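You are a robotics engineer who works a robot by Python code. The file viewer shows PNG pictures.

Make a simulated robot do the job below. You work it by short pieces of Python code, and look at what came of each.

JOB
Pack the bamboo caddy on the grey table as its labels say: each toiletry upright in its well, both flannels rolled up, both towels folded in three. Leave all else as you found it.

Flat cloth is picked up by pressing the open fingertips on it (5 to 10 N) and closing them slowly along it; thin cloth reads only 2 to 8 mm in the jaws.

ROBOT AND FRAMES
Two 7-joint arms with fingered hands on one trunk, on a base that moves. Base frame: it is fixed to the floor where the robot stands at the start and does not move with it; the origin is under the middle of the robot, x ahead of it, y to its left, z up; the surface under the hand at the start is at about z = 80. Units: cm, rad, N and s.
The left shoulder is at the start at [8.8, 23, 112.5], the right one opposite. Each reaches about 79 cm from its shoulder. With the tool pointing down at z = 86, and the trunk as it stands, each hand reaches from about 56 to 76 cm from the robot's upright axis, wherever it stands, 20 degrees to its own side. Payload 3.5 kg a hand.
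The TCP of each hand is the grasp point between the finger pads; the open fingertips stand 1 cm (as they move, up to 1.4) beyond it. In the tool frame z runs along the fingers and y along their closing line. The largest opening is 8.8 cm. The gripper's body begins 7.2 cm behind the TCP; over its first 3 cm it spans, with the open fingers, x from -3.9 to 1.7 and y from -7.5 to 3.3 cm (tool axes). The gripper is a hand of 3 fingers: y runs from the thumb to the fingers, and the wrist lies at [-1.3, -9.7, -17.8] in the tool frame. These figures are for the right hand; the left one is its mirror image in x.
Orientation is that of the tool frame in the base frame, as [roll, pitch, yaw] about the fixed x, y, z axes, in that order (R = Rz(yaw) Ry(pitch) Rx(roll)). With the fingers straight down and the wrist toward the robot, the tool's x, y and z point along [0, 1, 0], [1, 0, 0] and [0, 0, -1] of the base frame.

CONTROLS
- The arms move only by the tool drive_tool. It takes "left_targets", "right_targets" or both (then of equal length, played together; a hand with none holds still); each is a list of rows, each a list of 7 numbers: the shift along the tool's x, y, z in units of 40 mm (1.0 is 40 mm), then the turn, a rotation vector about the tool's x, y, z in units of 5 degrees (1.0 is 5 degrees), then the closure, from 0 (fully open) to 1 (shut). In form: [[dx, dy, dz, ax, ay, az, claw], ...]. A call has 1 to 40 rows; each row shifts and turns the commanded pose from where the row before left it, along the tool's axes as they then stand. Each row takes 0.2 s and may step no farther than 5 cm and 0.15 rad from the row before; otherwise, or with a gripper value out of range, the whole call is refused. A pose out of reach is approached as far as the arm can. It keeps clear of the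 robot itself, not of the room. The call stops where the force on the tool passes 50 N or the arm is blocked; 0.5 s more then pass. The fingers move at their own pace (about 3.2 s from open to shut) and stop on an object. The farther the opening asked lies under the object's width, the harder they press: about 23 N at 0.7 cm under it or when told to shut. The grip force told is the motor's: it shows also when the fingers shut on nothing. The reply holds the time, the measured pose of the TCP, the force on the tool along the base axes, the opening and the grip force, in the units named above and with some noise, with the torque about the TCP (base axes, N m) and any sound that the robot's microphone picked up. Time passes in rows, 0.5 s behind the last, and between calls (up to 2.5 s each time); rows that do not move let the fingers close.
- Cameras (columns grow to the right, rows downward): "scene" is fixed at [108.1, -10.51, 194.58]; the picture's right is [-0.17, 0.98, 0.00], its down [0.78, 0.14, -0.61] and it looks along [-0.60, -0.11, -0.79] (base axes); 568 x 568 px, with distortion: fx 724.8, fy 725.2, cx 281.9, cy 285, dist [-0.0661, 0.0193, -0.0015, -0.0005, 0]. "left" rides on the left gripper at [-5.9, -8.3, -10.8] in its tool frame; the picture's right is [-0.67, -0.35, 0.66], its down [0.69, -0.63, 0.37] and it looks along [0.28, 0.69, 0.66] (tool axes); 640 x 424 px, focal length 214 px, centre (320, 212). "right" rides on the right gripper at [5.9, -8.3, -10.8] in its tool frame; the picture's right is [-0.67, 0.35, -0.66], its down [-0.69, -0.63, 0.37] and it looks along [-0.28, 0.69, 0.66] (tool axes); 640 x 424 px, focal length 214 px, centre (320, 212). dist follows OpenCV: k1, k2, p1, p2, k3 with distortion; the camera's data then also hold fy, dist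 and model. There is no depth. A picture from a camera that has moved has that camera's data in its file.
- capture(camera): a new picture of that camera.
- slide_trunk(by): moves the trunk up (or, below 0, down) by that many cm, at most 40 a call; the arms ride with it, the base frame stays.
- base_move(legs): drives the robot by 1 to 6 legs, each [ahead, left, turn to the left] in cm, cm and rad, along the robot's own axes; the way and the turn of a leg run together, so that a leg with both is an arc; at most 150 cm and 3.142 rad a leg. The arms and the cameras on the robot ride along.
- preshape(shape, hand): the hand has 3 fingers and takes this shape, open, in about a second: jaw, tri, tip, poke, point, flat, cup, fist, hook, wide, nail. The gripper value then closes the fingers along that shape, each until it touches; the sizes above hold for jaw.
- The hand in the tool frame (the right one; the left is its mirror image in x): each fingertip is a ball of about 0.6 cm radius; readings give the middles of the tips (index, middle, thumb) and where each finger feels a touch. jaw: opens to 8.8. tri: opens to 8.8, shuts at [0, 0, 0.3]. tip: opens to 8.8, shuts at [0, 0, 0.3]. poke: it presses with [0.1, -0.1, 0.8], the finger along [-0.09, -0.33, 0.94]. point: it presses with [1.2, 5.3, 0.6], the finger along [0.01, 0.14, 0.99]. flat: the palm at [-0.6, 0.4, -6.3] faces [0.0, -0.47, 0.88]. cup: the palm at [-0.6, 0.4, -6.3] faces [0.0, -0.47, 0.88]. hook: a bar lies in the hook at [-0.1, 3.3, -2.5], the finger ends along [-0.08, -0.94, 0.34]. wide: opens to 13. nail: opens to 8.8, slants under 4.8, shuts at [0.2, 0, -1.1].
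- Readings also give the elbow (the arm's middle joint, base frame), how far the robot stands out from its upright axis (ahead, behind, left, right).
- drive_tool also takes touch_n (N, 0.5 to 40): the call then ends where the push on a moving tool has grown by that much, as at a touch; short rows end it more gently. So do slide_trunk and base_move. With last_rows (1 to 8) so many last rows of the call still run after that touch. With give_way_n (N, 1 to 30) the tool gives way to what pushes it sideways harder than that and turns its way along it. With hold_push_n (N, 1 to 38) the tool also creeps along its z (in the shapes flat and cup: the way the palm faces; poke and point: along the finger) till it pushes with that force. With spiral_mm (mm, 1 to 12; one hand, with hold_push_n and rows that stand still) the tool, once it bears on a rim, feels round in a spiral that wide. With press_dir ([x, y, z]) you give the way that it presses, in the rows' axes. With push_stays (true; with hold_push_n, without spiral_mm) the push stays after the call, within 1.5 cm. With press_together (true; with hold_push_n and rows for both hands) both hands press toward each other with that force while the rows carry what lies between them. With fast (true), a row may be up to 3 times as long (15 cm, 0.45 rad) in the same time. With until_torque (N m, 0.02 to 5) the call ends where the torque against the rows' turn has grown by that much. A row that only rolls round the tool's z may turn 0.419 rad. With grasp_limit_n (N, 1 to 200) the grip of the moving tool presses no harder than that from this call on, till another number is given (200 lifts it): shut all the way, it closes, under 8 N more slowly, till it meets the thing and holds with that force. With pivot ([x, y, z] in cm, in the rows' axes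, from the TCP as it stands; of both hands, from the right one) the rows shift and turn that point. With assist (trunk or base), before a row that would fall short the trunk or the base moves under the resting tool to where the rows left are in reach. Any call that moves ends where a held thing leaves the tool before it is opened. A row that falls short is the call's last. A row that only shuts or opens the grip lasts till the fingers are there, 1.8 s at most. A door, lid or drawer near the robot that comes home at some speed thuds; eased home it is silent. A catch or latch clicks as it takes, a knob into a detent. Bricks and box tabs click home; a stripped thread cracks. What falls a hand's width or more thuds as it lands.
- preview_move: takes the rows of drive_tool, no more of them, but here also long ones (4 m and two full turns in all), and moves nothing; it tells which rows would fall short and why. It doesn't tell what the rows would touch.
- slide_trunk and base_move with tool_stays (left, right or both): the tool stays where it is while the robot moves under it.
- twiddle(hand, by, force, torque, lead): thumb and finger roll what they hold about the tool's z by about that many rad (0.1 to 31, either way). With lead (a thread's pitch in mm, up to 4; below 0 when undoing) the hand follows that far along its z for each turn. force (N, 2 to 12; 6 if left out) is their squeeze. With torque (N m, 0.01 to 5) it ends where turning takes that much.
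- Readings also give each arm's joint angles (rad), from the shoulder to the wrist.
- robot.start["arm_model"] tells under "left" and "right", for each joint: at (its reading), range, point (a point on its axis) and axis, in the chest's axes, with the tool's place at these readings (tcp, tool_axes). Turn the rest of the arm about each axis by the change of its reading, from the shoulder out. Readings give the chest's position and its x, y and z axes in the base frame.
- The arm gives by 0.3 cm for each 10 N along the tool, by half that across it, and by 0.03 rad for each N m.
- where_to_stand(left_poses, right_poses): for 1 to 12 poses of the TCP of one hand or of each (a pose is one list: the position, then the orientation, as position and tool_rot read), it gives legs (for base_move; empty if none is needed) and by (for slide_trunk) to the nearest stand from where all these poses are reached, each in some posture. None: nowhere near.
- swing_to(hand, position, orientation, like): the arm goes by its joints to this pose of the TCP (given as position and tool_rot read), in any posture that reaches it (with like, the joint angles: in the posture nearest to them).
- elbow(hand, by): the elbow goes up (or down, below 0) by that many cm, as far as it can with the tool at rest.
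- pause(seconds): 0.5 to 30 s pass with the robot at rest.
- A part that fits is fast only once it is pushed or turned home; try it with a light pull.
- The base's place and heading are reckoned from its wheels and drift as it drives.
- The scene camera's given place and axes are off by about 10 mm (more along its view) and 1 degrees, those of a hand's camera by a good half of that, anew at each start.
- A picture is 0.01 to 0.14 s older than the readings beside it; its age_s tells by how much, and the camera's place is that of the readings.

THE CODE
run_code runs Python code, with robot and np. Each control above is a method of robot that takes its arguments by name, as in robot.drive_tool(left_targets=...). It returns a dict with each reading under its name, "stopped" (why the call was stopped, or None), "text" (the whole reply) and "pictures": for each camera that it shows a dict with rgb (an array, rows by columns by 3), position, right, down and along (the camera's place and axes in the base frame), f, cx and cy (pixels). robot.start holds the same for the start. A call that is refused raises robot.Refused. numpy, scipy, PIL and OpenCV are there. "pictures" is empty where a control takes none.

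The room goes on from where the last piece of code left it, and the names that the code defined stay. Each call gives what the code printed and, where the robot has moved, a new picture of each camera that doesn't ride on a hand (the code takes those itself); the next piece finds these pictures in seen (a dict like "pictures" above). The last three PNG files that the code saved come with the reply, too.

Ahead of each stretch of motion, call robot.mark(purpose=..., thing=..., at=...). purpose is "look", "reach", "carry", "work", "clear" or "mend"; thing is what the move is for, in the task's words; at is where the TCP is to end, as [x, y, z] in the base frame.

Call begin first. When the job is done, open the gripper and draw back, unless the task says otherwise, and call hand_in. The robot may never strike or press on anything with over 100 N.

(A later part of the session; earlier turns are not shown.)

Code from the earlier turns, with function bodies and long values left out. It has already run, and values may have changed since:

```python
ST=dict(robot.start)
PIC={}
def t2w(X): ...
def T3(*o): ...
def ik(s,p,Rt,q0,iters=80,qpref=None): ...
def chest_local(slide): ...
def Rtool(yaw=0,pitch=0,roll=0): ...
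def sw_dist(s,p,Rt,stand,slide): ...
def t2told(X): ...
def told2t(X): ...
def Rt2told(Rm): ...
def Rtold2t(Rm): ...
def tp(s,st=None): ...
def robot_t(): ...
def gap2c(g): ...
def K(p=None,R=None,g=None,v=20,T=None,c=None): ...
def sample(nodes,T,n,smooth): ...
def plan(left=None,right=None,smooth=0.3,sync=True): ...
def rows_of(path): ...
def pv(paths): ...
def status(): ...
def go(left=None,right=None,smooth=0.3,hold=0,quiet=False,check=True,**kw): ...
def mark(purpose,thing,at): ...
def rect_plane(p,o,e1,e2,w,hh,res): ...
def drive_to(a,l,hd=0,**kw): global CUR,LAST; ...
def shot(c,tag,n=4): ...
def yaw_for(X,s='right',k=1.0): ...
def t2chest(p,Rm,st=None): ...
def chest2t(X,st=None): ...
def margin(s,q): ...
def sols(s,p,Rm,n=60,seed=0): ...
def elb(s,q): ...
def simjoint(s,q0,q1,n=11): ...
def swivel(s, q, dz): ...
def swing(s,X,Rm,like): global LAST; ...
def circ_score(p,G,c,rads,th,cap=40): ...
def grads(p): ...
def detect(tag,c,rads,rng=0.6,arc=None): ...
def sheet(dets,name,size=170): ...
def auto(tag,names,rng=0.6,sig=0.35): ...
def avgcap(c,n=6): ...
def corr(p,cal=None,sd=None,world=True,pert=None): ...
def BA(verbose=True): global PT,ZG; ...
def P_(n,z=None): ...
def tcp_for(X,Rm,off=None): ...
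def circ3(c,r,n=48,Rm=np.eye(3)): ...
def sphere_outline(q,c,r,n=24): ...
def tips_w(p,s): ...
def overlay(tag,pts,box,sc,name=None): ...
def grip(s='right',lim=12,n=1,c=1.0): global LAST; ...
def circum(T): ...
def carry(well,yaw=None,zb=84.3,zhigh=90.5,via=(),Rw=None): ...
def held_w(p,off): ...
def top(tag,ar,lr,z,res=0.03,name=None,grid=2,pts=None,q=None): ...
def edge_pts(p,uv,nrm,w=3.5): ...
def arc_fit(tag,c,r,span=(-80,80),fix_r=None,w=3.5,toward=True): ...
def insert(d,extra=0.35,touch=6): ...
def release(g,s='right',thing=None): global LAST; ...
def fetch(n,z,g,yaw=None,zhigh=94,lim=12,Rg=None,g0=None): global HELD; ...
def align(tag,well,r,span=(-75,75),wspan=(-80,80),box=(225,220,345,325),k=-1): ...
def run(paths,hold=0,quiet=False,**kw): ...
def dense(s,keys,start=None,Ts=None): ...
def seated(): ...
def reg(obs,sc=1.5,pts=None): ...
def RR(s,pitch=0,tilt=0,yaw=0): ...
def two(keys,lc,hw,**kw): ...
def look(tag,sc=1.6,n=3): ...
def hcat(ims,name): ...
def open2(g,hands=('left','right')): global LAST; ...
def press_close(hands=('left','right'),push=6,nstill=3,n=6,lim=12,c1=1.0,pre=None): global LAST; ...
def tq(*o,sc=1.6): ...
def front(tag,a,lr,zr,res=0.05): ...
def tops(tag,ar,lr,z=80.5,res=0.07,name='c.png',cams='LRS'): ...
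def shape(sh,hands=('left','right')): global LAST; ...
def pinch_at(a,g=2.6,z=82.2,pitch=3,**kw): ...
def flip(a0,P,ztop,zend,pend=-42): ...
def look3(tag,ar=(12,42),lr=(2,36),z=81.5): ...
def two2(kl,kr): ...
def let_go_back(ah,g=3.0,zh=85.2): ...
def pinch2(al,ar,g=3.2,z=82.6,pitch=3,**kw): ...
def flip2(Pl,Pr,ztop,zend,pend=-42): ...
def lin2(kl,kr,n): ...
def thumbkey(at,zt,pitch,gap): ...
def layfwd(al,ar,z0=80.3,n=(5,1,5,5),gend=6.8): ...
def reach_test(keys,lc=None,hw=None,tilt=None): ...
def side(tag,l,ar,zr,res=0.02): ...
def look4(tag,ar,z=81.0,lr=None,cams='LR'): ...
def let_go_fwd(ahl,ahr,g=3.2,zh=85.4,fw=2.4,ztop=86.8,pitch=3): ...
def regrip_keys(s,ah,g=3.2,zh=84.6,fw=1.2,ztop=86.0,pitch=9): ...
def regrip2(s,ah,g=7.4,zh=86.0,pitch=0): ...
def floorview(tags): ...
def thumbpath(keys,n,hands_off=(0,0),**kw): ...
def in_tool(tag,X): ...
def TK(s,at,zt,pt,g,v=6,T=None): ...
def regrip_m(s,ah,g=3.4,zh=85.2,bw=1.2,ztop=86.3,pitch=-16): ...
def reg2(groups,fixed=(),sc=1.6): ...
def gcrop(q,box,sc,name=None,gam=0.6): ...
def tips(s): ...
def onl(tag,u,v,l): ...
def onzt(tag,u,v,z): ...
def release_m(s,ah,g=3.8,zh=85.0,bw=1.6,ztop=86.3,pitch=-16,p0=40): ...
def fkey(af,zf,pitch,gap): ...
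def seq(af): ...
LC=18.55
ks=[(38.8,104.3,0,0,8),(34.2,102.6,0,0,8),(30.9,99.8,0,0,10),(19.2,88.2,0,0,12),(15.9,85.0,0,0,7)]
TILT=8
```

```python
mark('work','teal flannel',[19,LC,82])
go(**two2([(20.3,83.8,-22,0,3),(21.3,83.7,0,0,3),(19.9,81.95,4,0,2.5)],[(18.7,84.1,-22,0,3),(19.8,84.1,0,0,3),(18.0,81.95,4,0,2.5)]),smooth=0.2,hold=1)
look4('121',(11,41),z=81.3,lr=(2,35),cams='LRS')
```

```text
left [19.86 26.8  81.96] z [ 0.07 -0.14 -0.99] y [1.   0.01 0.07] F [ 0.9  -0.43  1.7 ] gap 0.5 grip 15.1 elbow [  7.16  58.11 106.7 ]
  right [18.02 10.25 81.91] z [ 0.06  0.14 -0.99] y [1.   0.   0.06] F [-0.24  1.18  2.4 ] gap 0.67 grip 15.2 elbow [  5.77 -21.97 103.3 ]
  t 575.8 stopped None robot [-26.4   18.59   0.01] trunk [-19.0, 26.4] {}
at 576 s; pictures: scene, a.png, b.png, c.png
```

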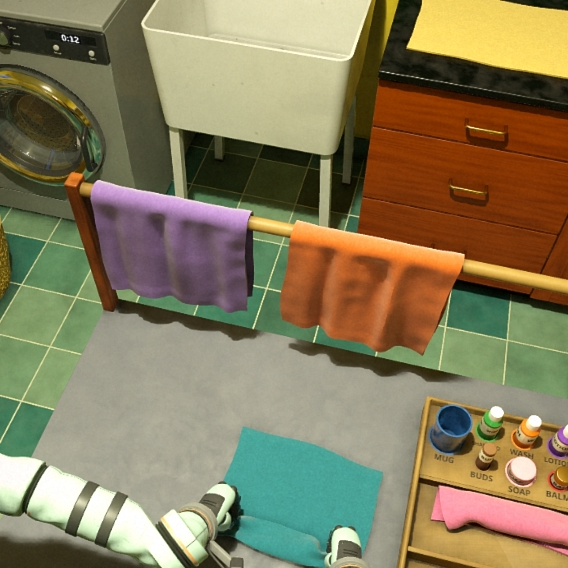

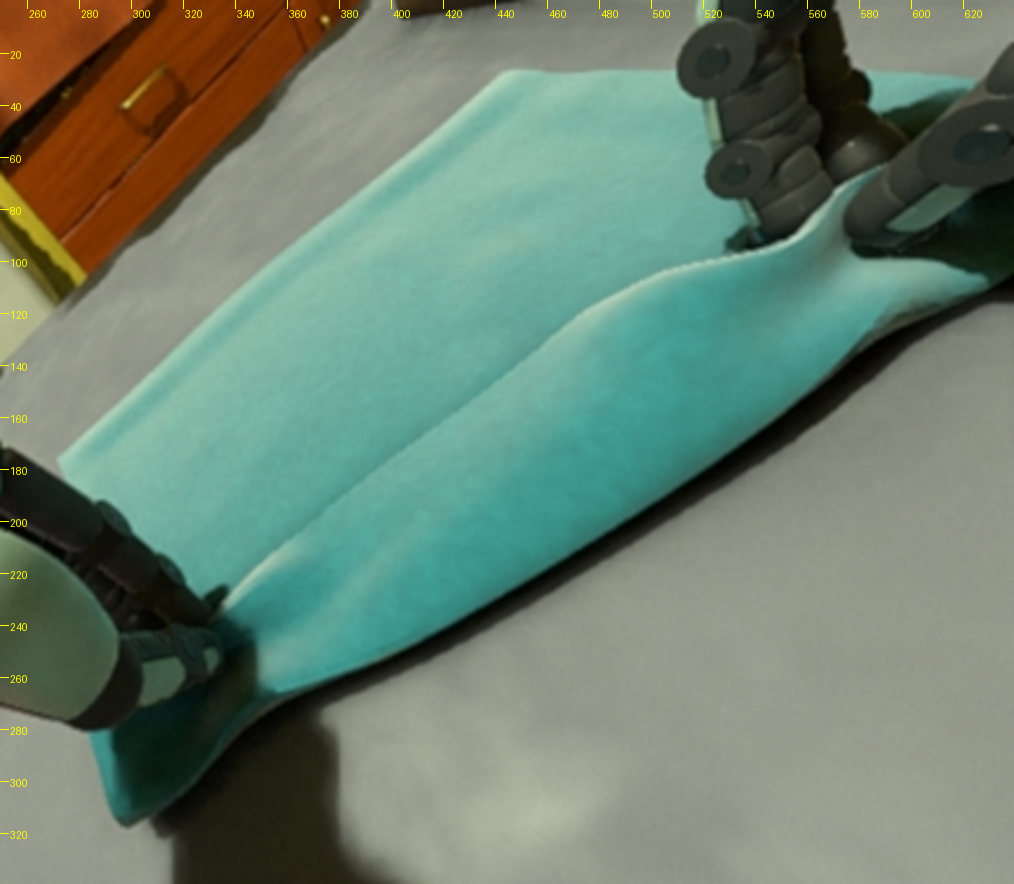

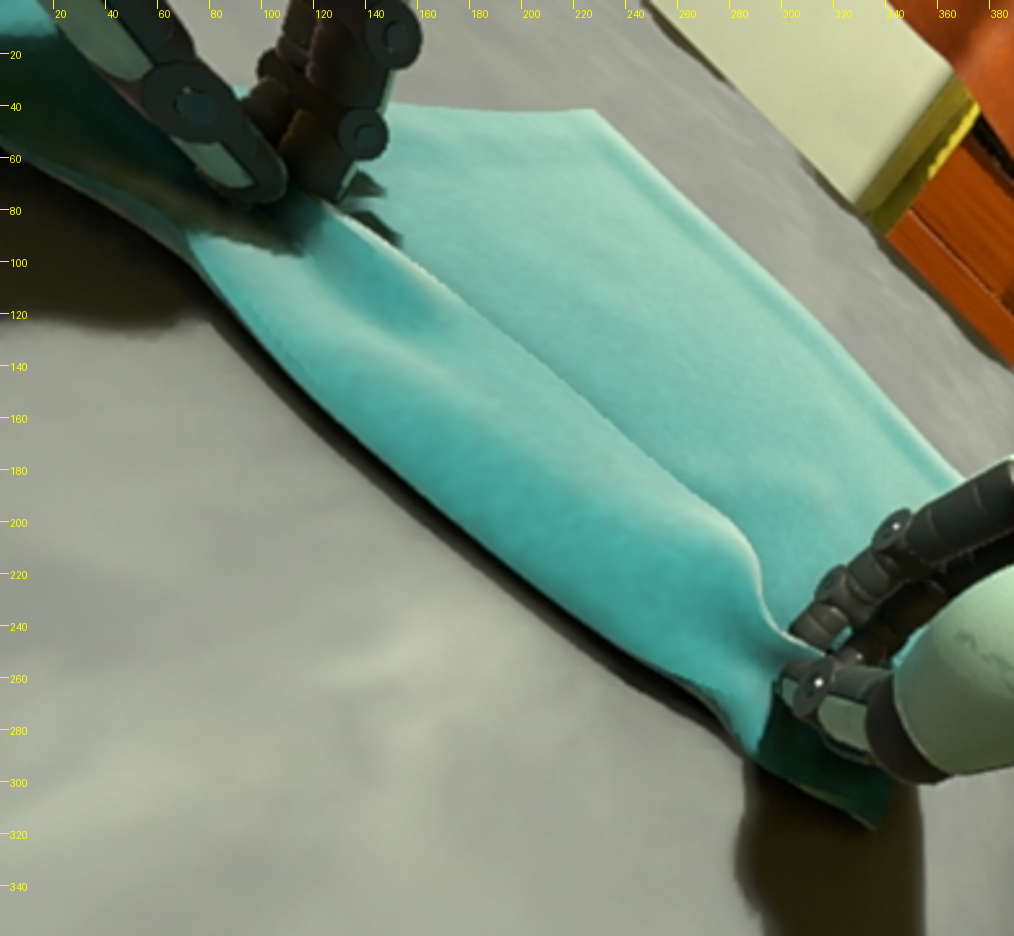

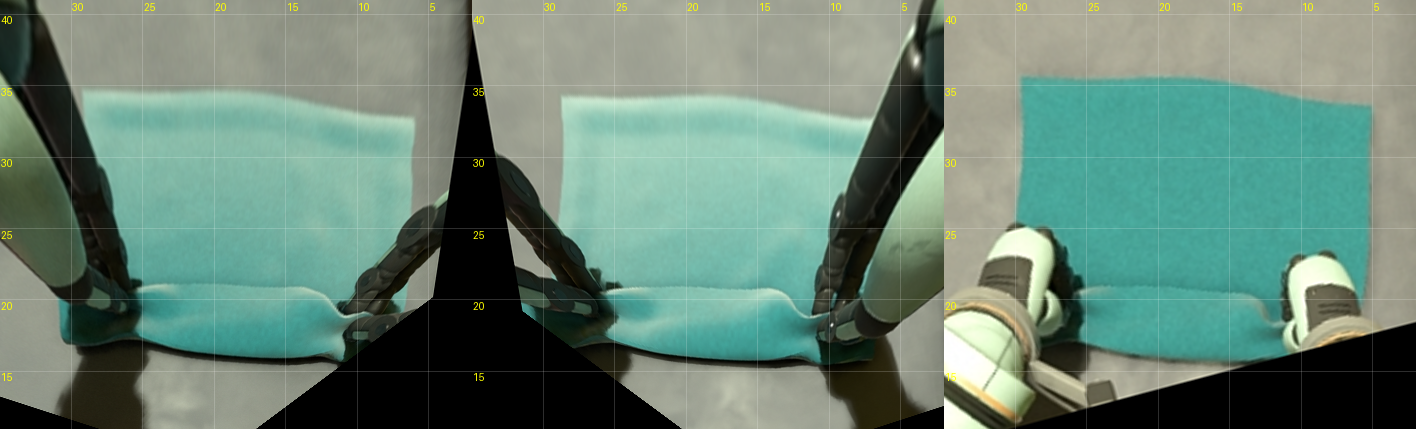

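```python
mark('reach','teal flannel',[17.5,LC,84.5])
pl=tp('left')[0][0];pr=tp('right')[0][0]
paths=lin2([(pl+1.5,82.0,4,3.5),(pl+1.6,84.6,6,3.6)],[(pr+1.5,82.0,4,3.5),(pr+1.6,84.6,6,3.6)],[7,4]);assert pv(paths)['text'].startswith('every');run(paths,quiet=True)
HW=7.3;LC=18.4
go(**two2([(17.9,84.6,9,3.6,6)],[(17.0,84.6,9,3.6,6)]),smooth=0.25,hold=1)
look4('122',(11,41),z=81.3,lr=(2,35),cams='LRS');print(tips('left'),tips('right'))
```

```text
left [17.92 25.75 84.52] z [ 0.15 -0.13 -0.98] y [ 0.99 -0.    0.15] F [ 0.49 -0.92  1.2 ] gap 3.5 grip 0.0 elbow [  7.64  57.29 106.9 ]
  right [16.94 11.03 84.57] z [ 0.16  0.14 -0.98] y [ 0.99 -0.    0.16] F [1.04 0.41 1.1 ] gap 3.53 grip 0.2 elbow [  6.24 -21.26 103.  ]
  t 579.7 stopped None robot [-26.4   18.59   0.01] trunk [-19.0, 26.4] {}
[[20.34 25.26 84.68]
 [20.34 26.53 84.34]
 [15.52 25.7  83.94]] [[19.36 11.55 84.72]
 [19.4  10.2  84.54]
 [14.6  11.11 84.03]]
at 580 s; pictures: scene, a.png, b.png, c.png
```

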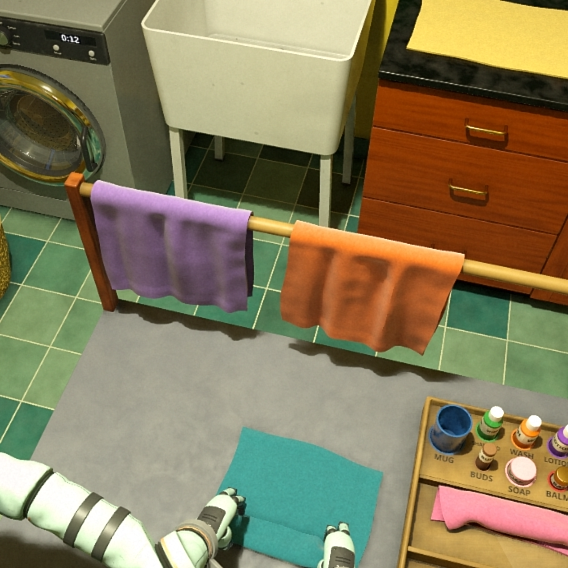

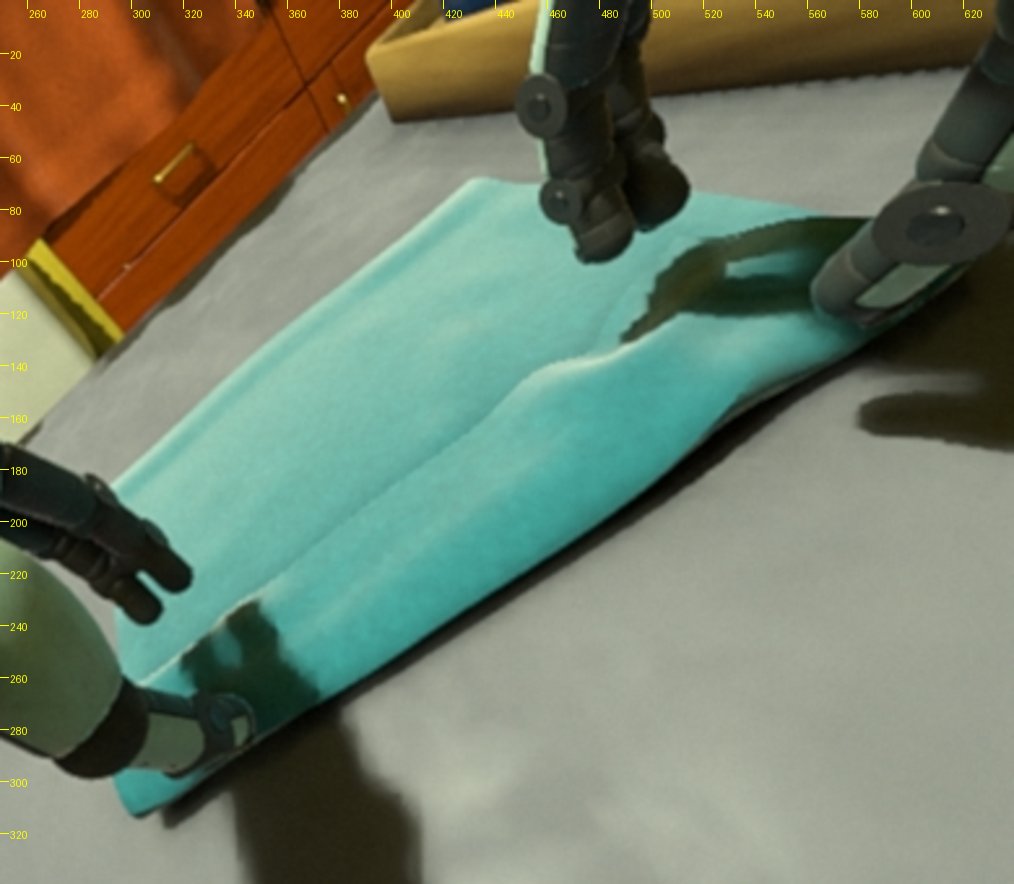

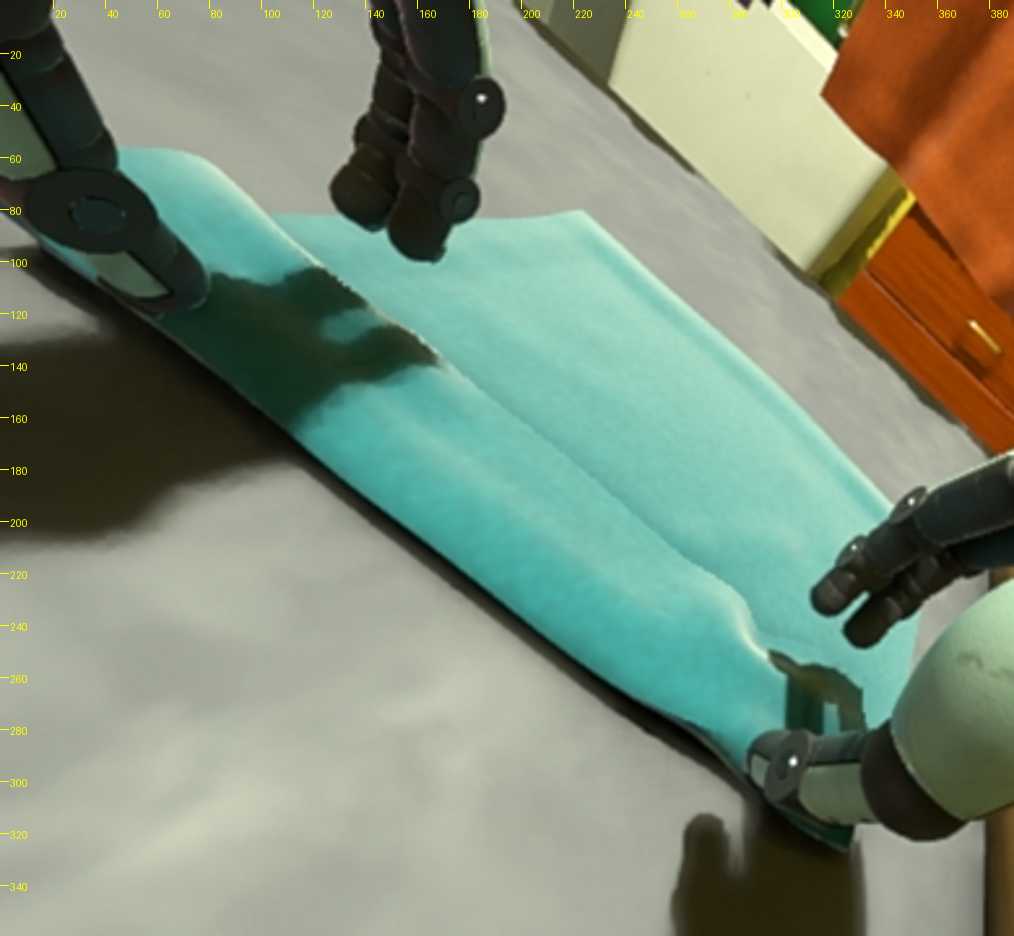

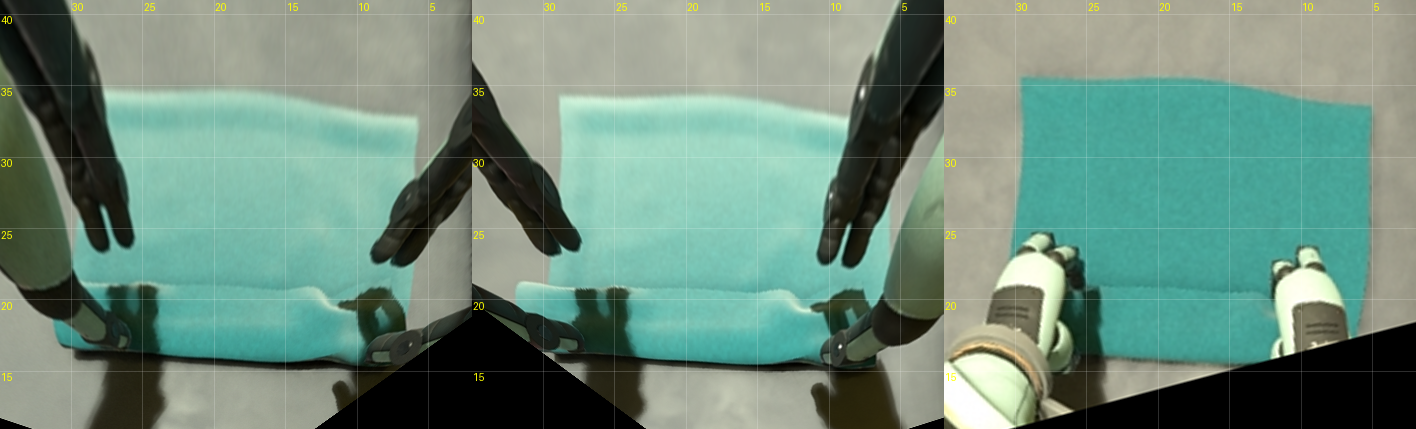

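```python
mark('reach','teal flannel',[17.2,LC,81.4])
go(**two2([(17.55,83.3,8,3.4,4),(17.5,82.2,8,3.4,3)],[(16.7,83.3,8,3.4,4),(16.65,82.2,8,3.4,3)]),smooth=0.2,quiet=True)
press_close(nstill=5,n=7,lim=15)
look4('123',(11,41),z=81.3,lr=(2,35),cams='LRS');print(ST['left_fingertips'],ST['right_fingertips'])
```

```text
left [17.72 25.47 81.3 ] z [ 0.15 -0.14 -0.98] y [0.99 0.   0.15] F [2.04 0.52 6.5 ] gap 1.09 grip 14.8 elbow [  7.42  56.84 104.8 ]
  right [16.89 11.23 81.28] z [ 0.14  0.14 -0.98] y [ 0.99 -0.    0.15] F [0.9 1.1 7.4] gap 1.01 grip 15.1 elbow [  5.85 -20.83 101.4 ]
  t 586.9 stopped None robot [-26.4   18.59   0.01] trunk [-19.0, 26.4] {'left_mean force': [-1.68, -1.49, 4.59], 'right_mean force': [-0.42, -1.0, 3.97]}
[[-0.51, 0.84, 0.16], [0.98, 1.08, 0.23], [-0.18, -0.63, 0.08]] [[0.46, 0.78, 0.15], [-0.94, 1.05, 0.22], [0.18, -0.65, 0.0]]
at 587 s; pictures: scene, a.png, b.png, c.png
```

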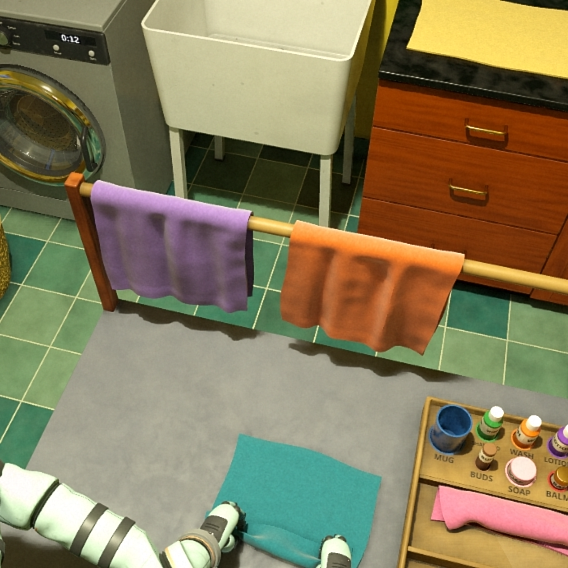

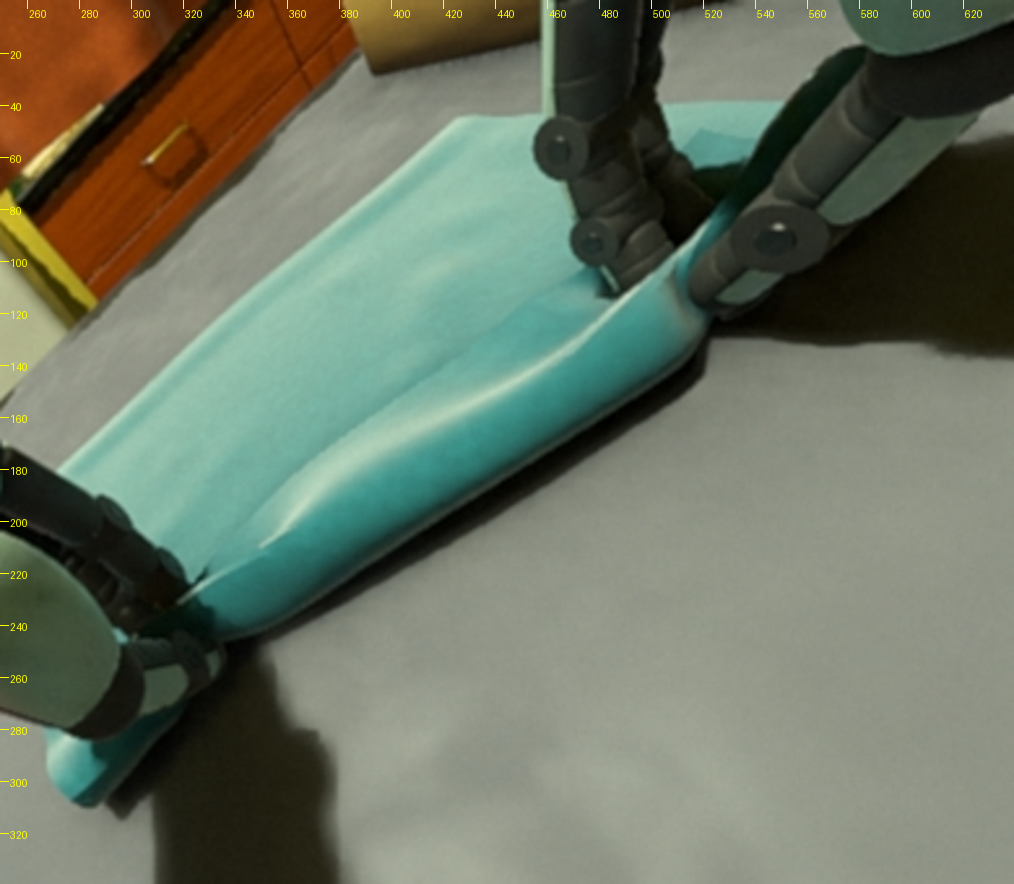

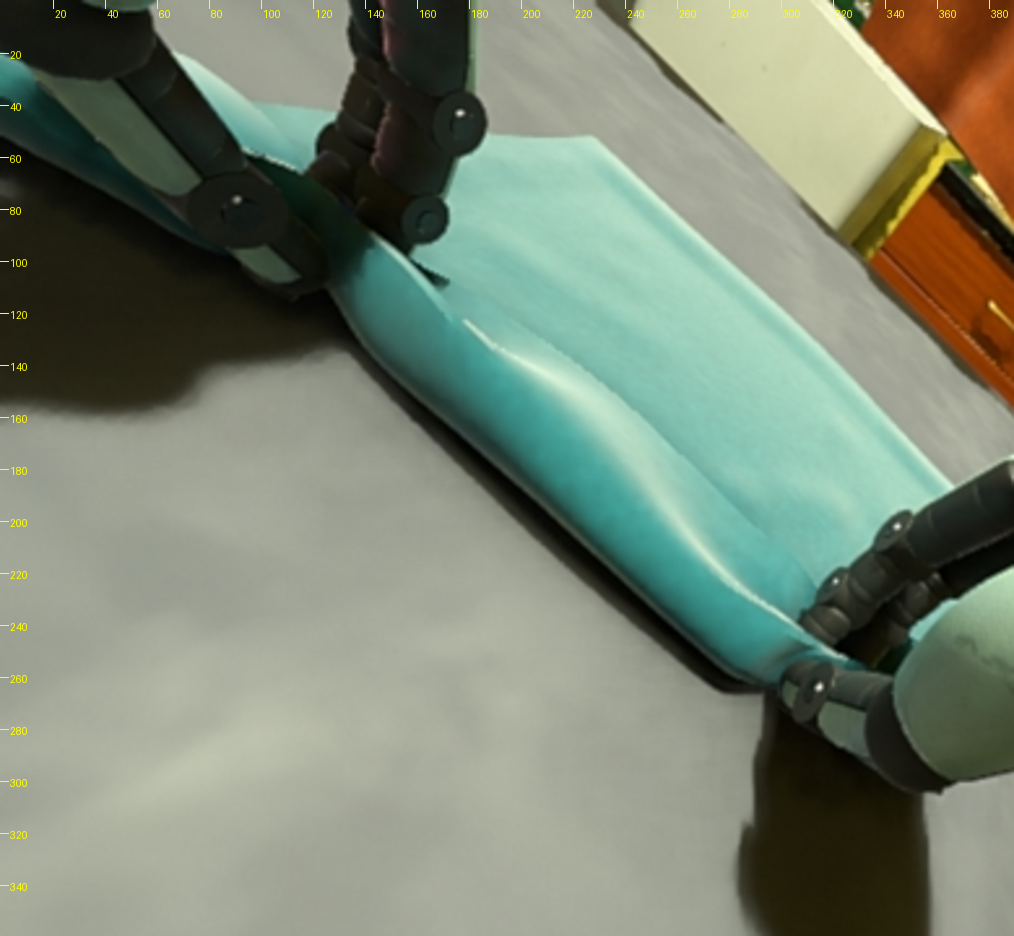

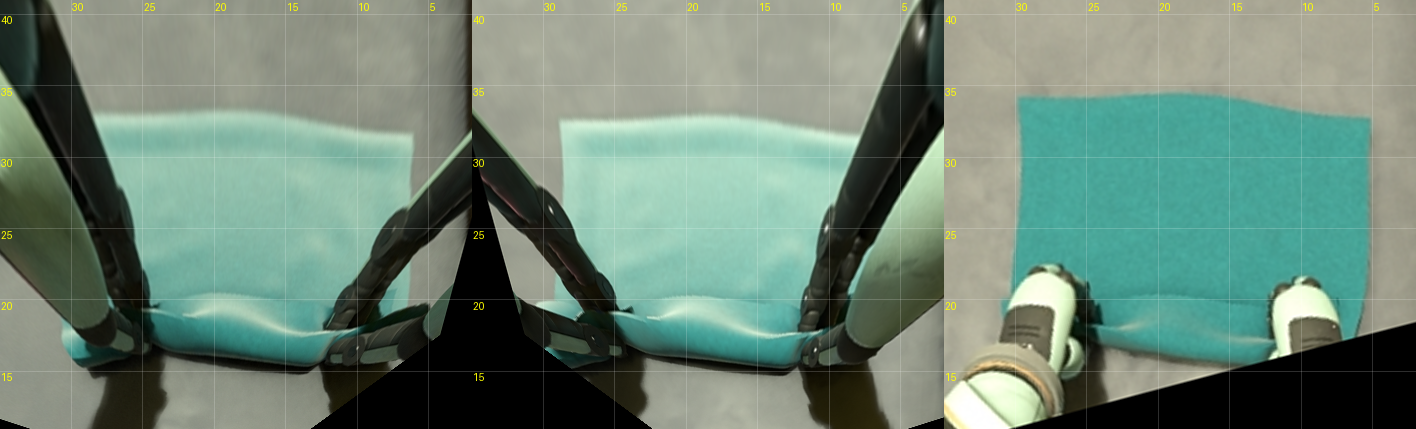

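```python
mark('work','teal flannel',[22.5,LC,82.3])
flip2(22.6,22.6,83.2,82.1,pend=-42)
look4('124',(13,37),z=81.8,lr=(2,35),cams='LRS');print(ST['left_fingertips'],ST['right_fingertips'])
```

```text
left [22.55 25.67 82.18] z [-0.67 -0.14 -0.73] y [ 0.74 -0.   -0.68] F [1.84 0.48 2.3 ] gap 0.62 grip 14.8 elbow [ 10.32  52.12 108.7 ]
  right [22.57 11.2  82.18] z [-0.67  0.13 -0.73] y [ 0.74  0.   -0.68] F [-1.95  2.05  4.  ] gap 0.59 grip 14.5 elbow [ 10.05 -15.38 106.1 ]
  t 589.6 stopped None robot [-26.4   18.59   0.01] trunk [-19.0, 26.4] {}
[[-0.35, 0.62, 0.17], [0.88, 0.63, 0.15], [-0.07, -0.76, 0.15]] [[0.62, 0.56, 0.31], [-0.94, 0.87, 0.2], [0.1, -0.63, 0.14]]
at 590 s; pictures: scene, a.png, b.png, c.png
```

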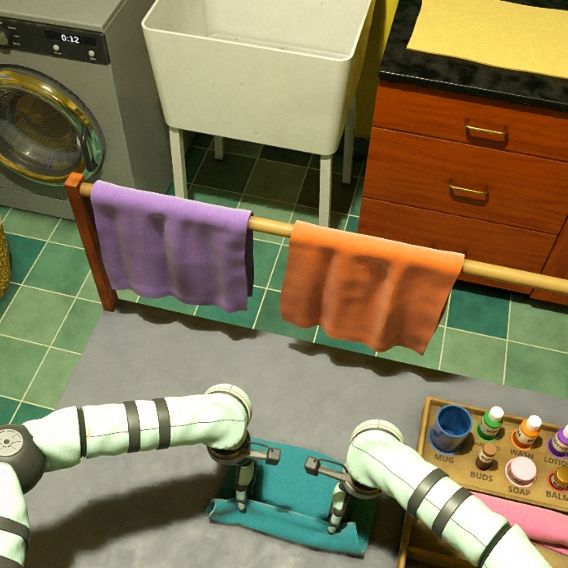

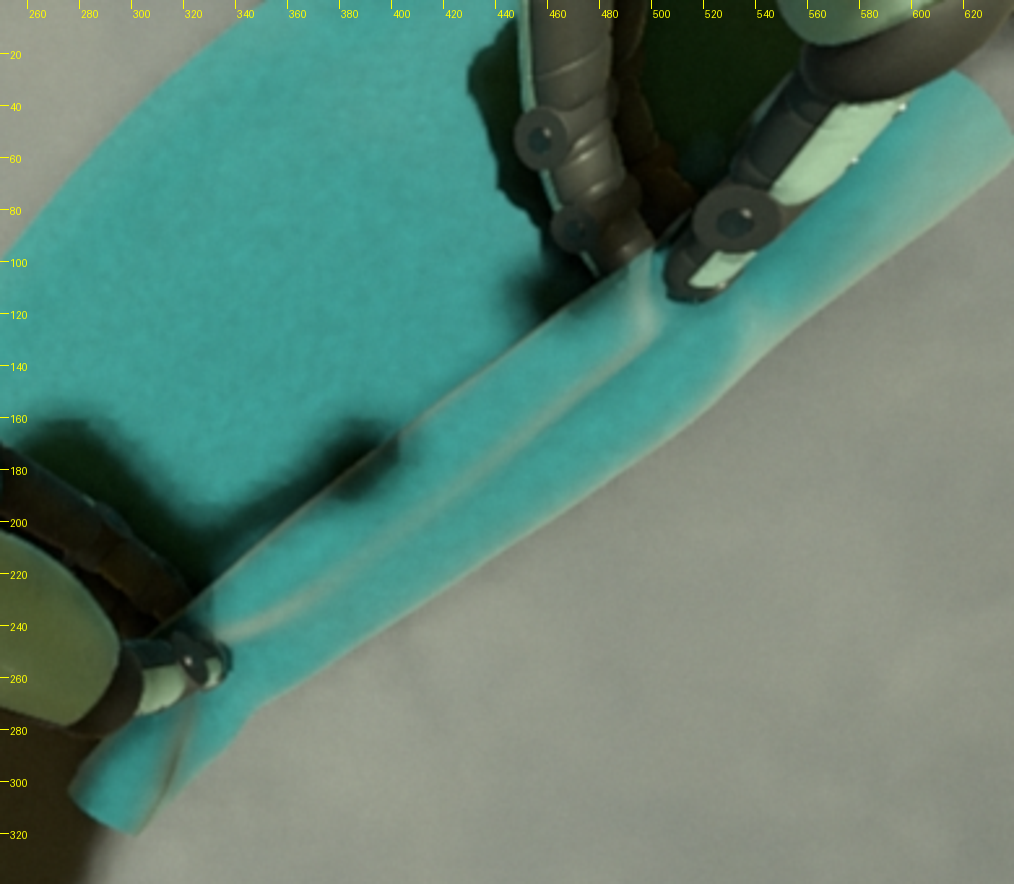

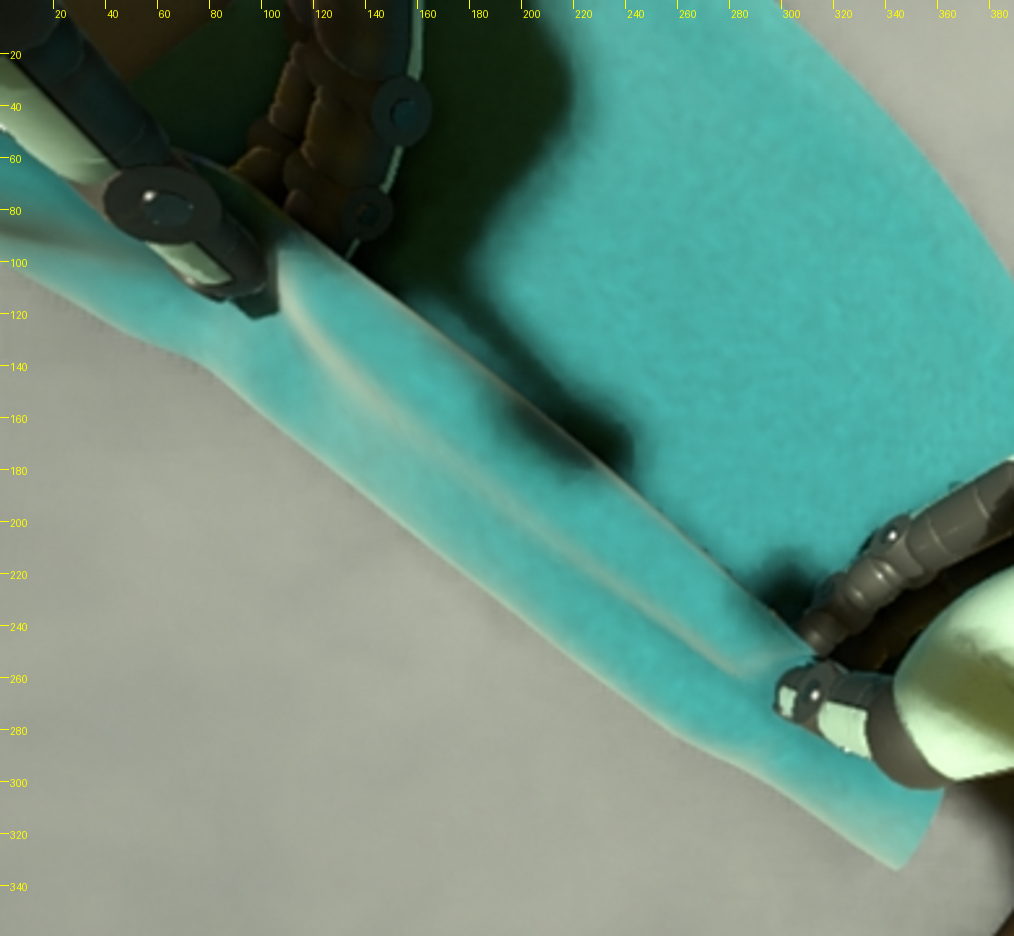

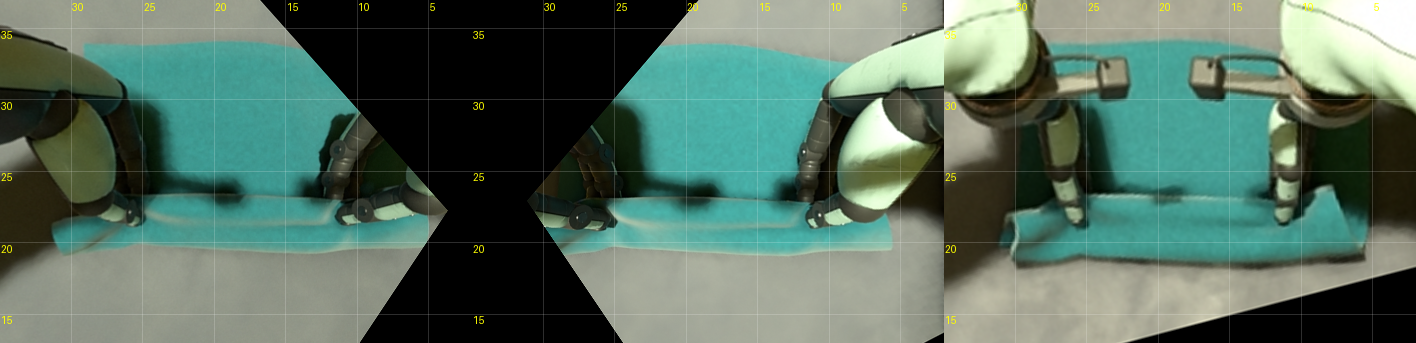

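```python
mark('work','teal flannel',[24,LC,82.2])
go(**two2([(24.1,82.2,-42,0,2.5)],[(23.9,82.2,-42,0,2.5)]),smooth=0.2,quiet=True)
mark('reach','teal flannel',[21.1,LC-HW,84.4])
go(right=regrip_keys('right',21.1,g=3.6,zh=84.4,fw=1.4,ztop=86.0,pitch=10),smooth=0.25,hold=1)
look4('125',(13,37),z=81.8,lr=(2,35),cams='LRS');print(tips('right'))
```

```text
left [24.11 25.71 82.14] z [-0.66 -0.14 -0.73] y [ 0.74 -0.   -0.67] F [0.27 1.18 2.7 ] gap 0.62 grip 15.4 elbow [ 10.6   51.26 108.5 ]
  right [21.03 11.21 84.21] z [ 0.16  0.14 -0.98] y [0.99 0.01 0.17] F [1.   0.61 2.4 ] gap 3.61 grip 0.1 elbow [  6.69 -20.96 104.1 ]
  t 593.6 stopped None robot [-26.4   18.59   0.01] trunk [-19.0, 26.4] {}
[[23.46 11.76 84.42]
 [23.51 10.38 84.28]
 [18.61 11.26 83.55]]
at 594 s; pictures: scene, a.png, b.png, c.png
```

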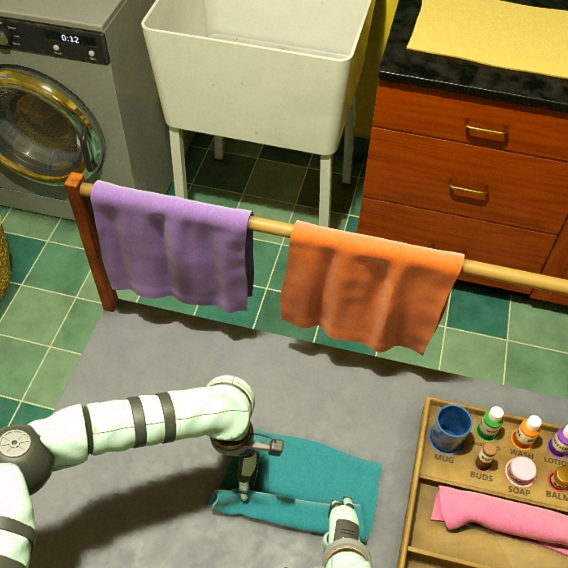

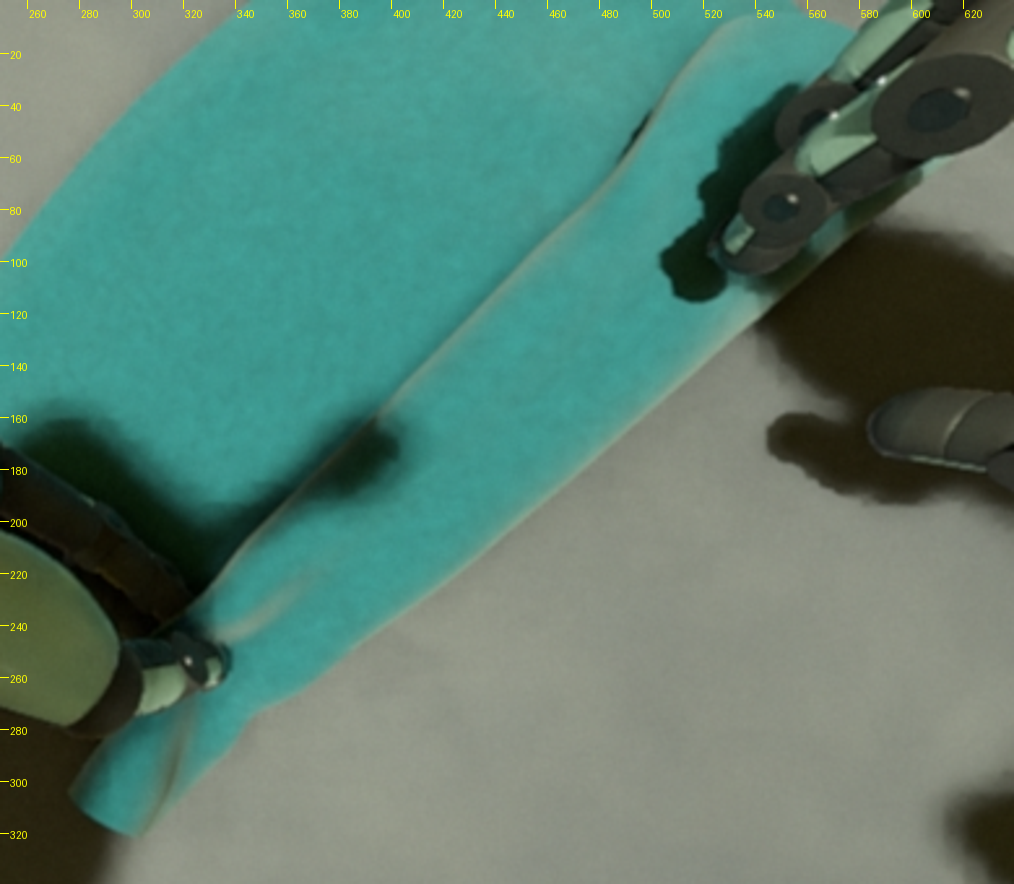

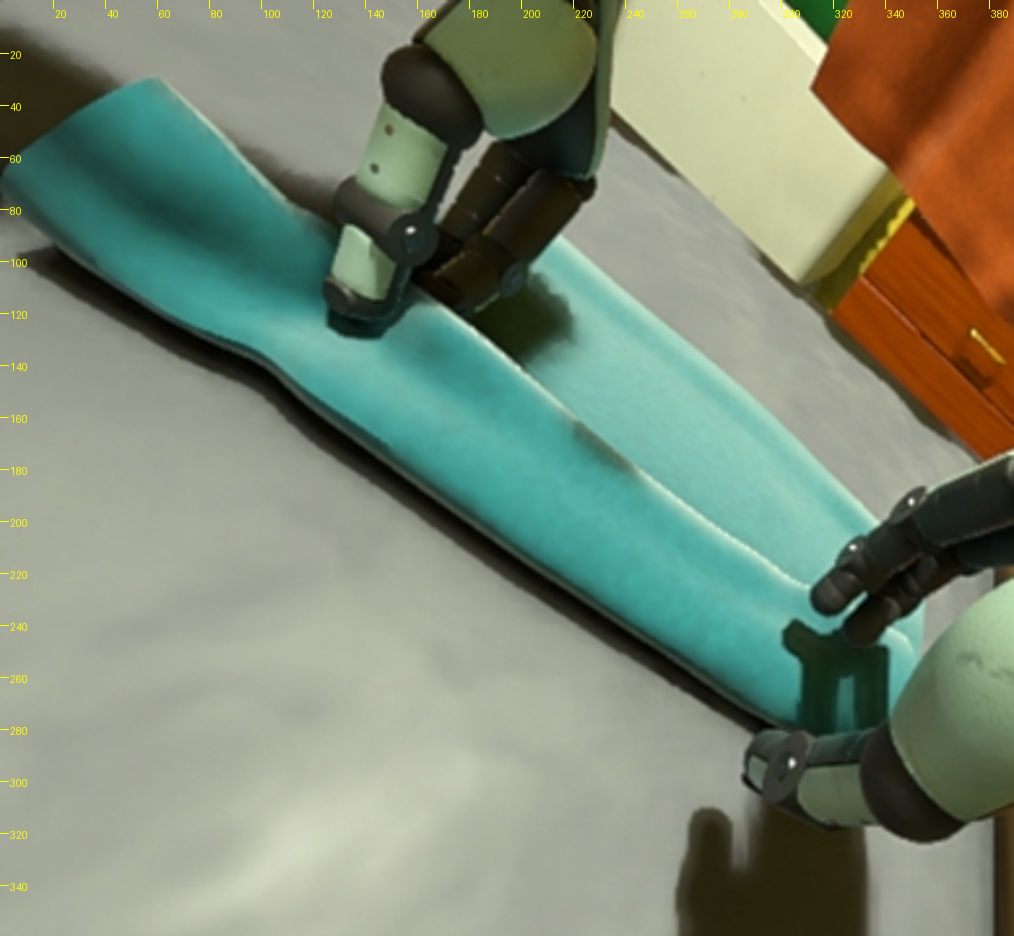

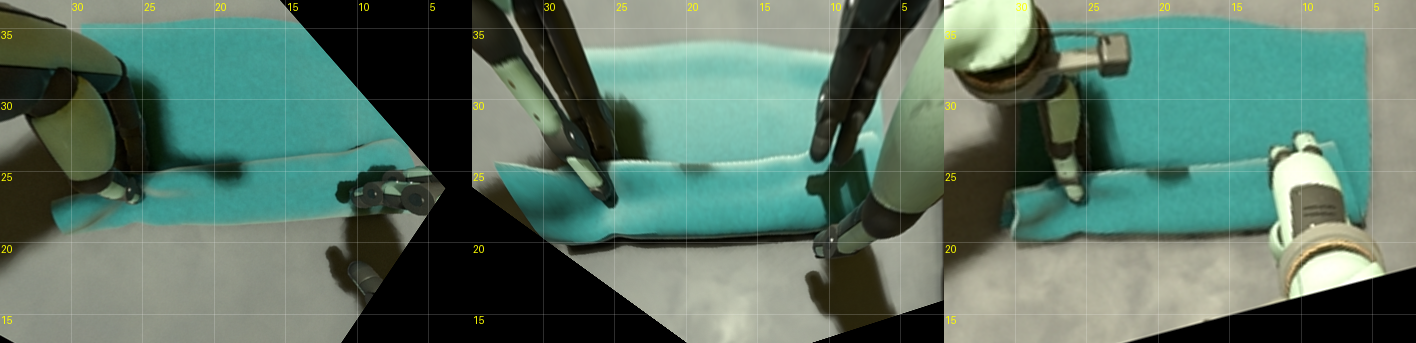

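```python
L=LC-HW
go(right=[K([22.25,L,83.8],RR('right',10,TILT),g=3.6,v=4),K([22.2,L,82.3],RR('right',10,TILT),v=3)],smooth=0.2,quiet=True)
press_close(hands=('right',),nstill=5,n=7,lim=15)
print(ST['right_fingertips'])
look4('126',(13,37),z=81.8,lr=(2,35),cams='LRS')
```

```text
left [24.09 25.72 82.14] z [-0.66 -0.14 -0.73] y [ 0.74 -0.   -0.67] F [0.31 0.98 2.6 ] gap 0.62 grip 14.9 elbow [ 10.62  51.16 108.4 ]
  right [22.42 11.17 81.54] z [ 0.17  0.14 -0.97] y [ 0.98 -0.    0.17] F [-0.18  0.88  6.2 ] gap 1.4 grip 14.9 elbow [  6.32 -20.63 102.5 ]
  t 599.0 stopped None robot [-26.4   18.59   0.01] trunk [-19.0, 26.4] {'left_mean force': [-0.55, -1.01, 2.67], 'right_mean force': [0.22, -0.55, 3.27]}
[[0.52, 1.01, 0.27], [-0.82, 1.34, 0.17], [0.11, -0.53, 0.02]]
at 599 s; pictures: scene, a.png, b.png, c.png
```

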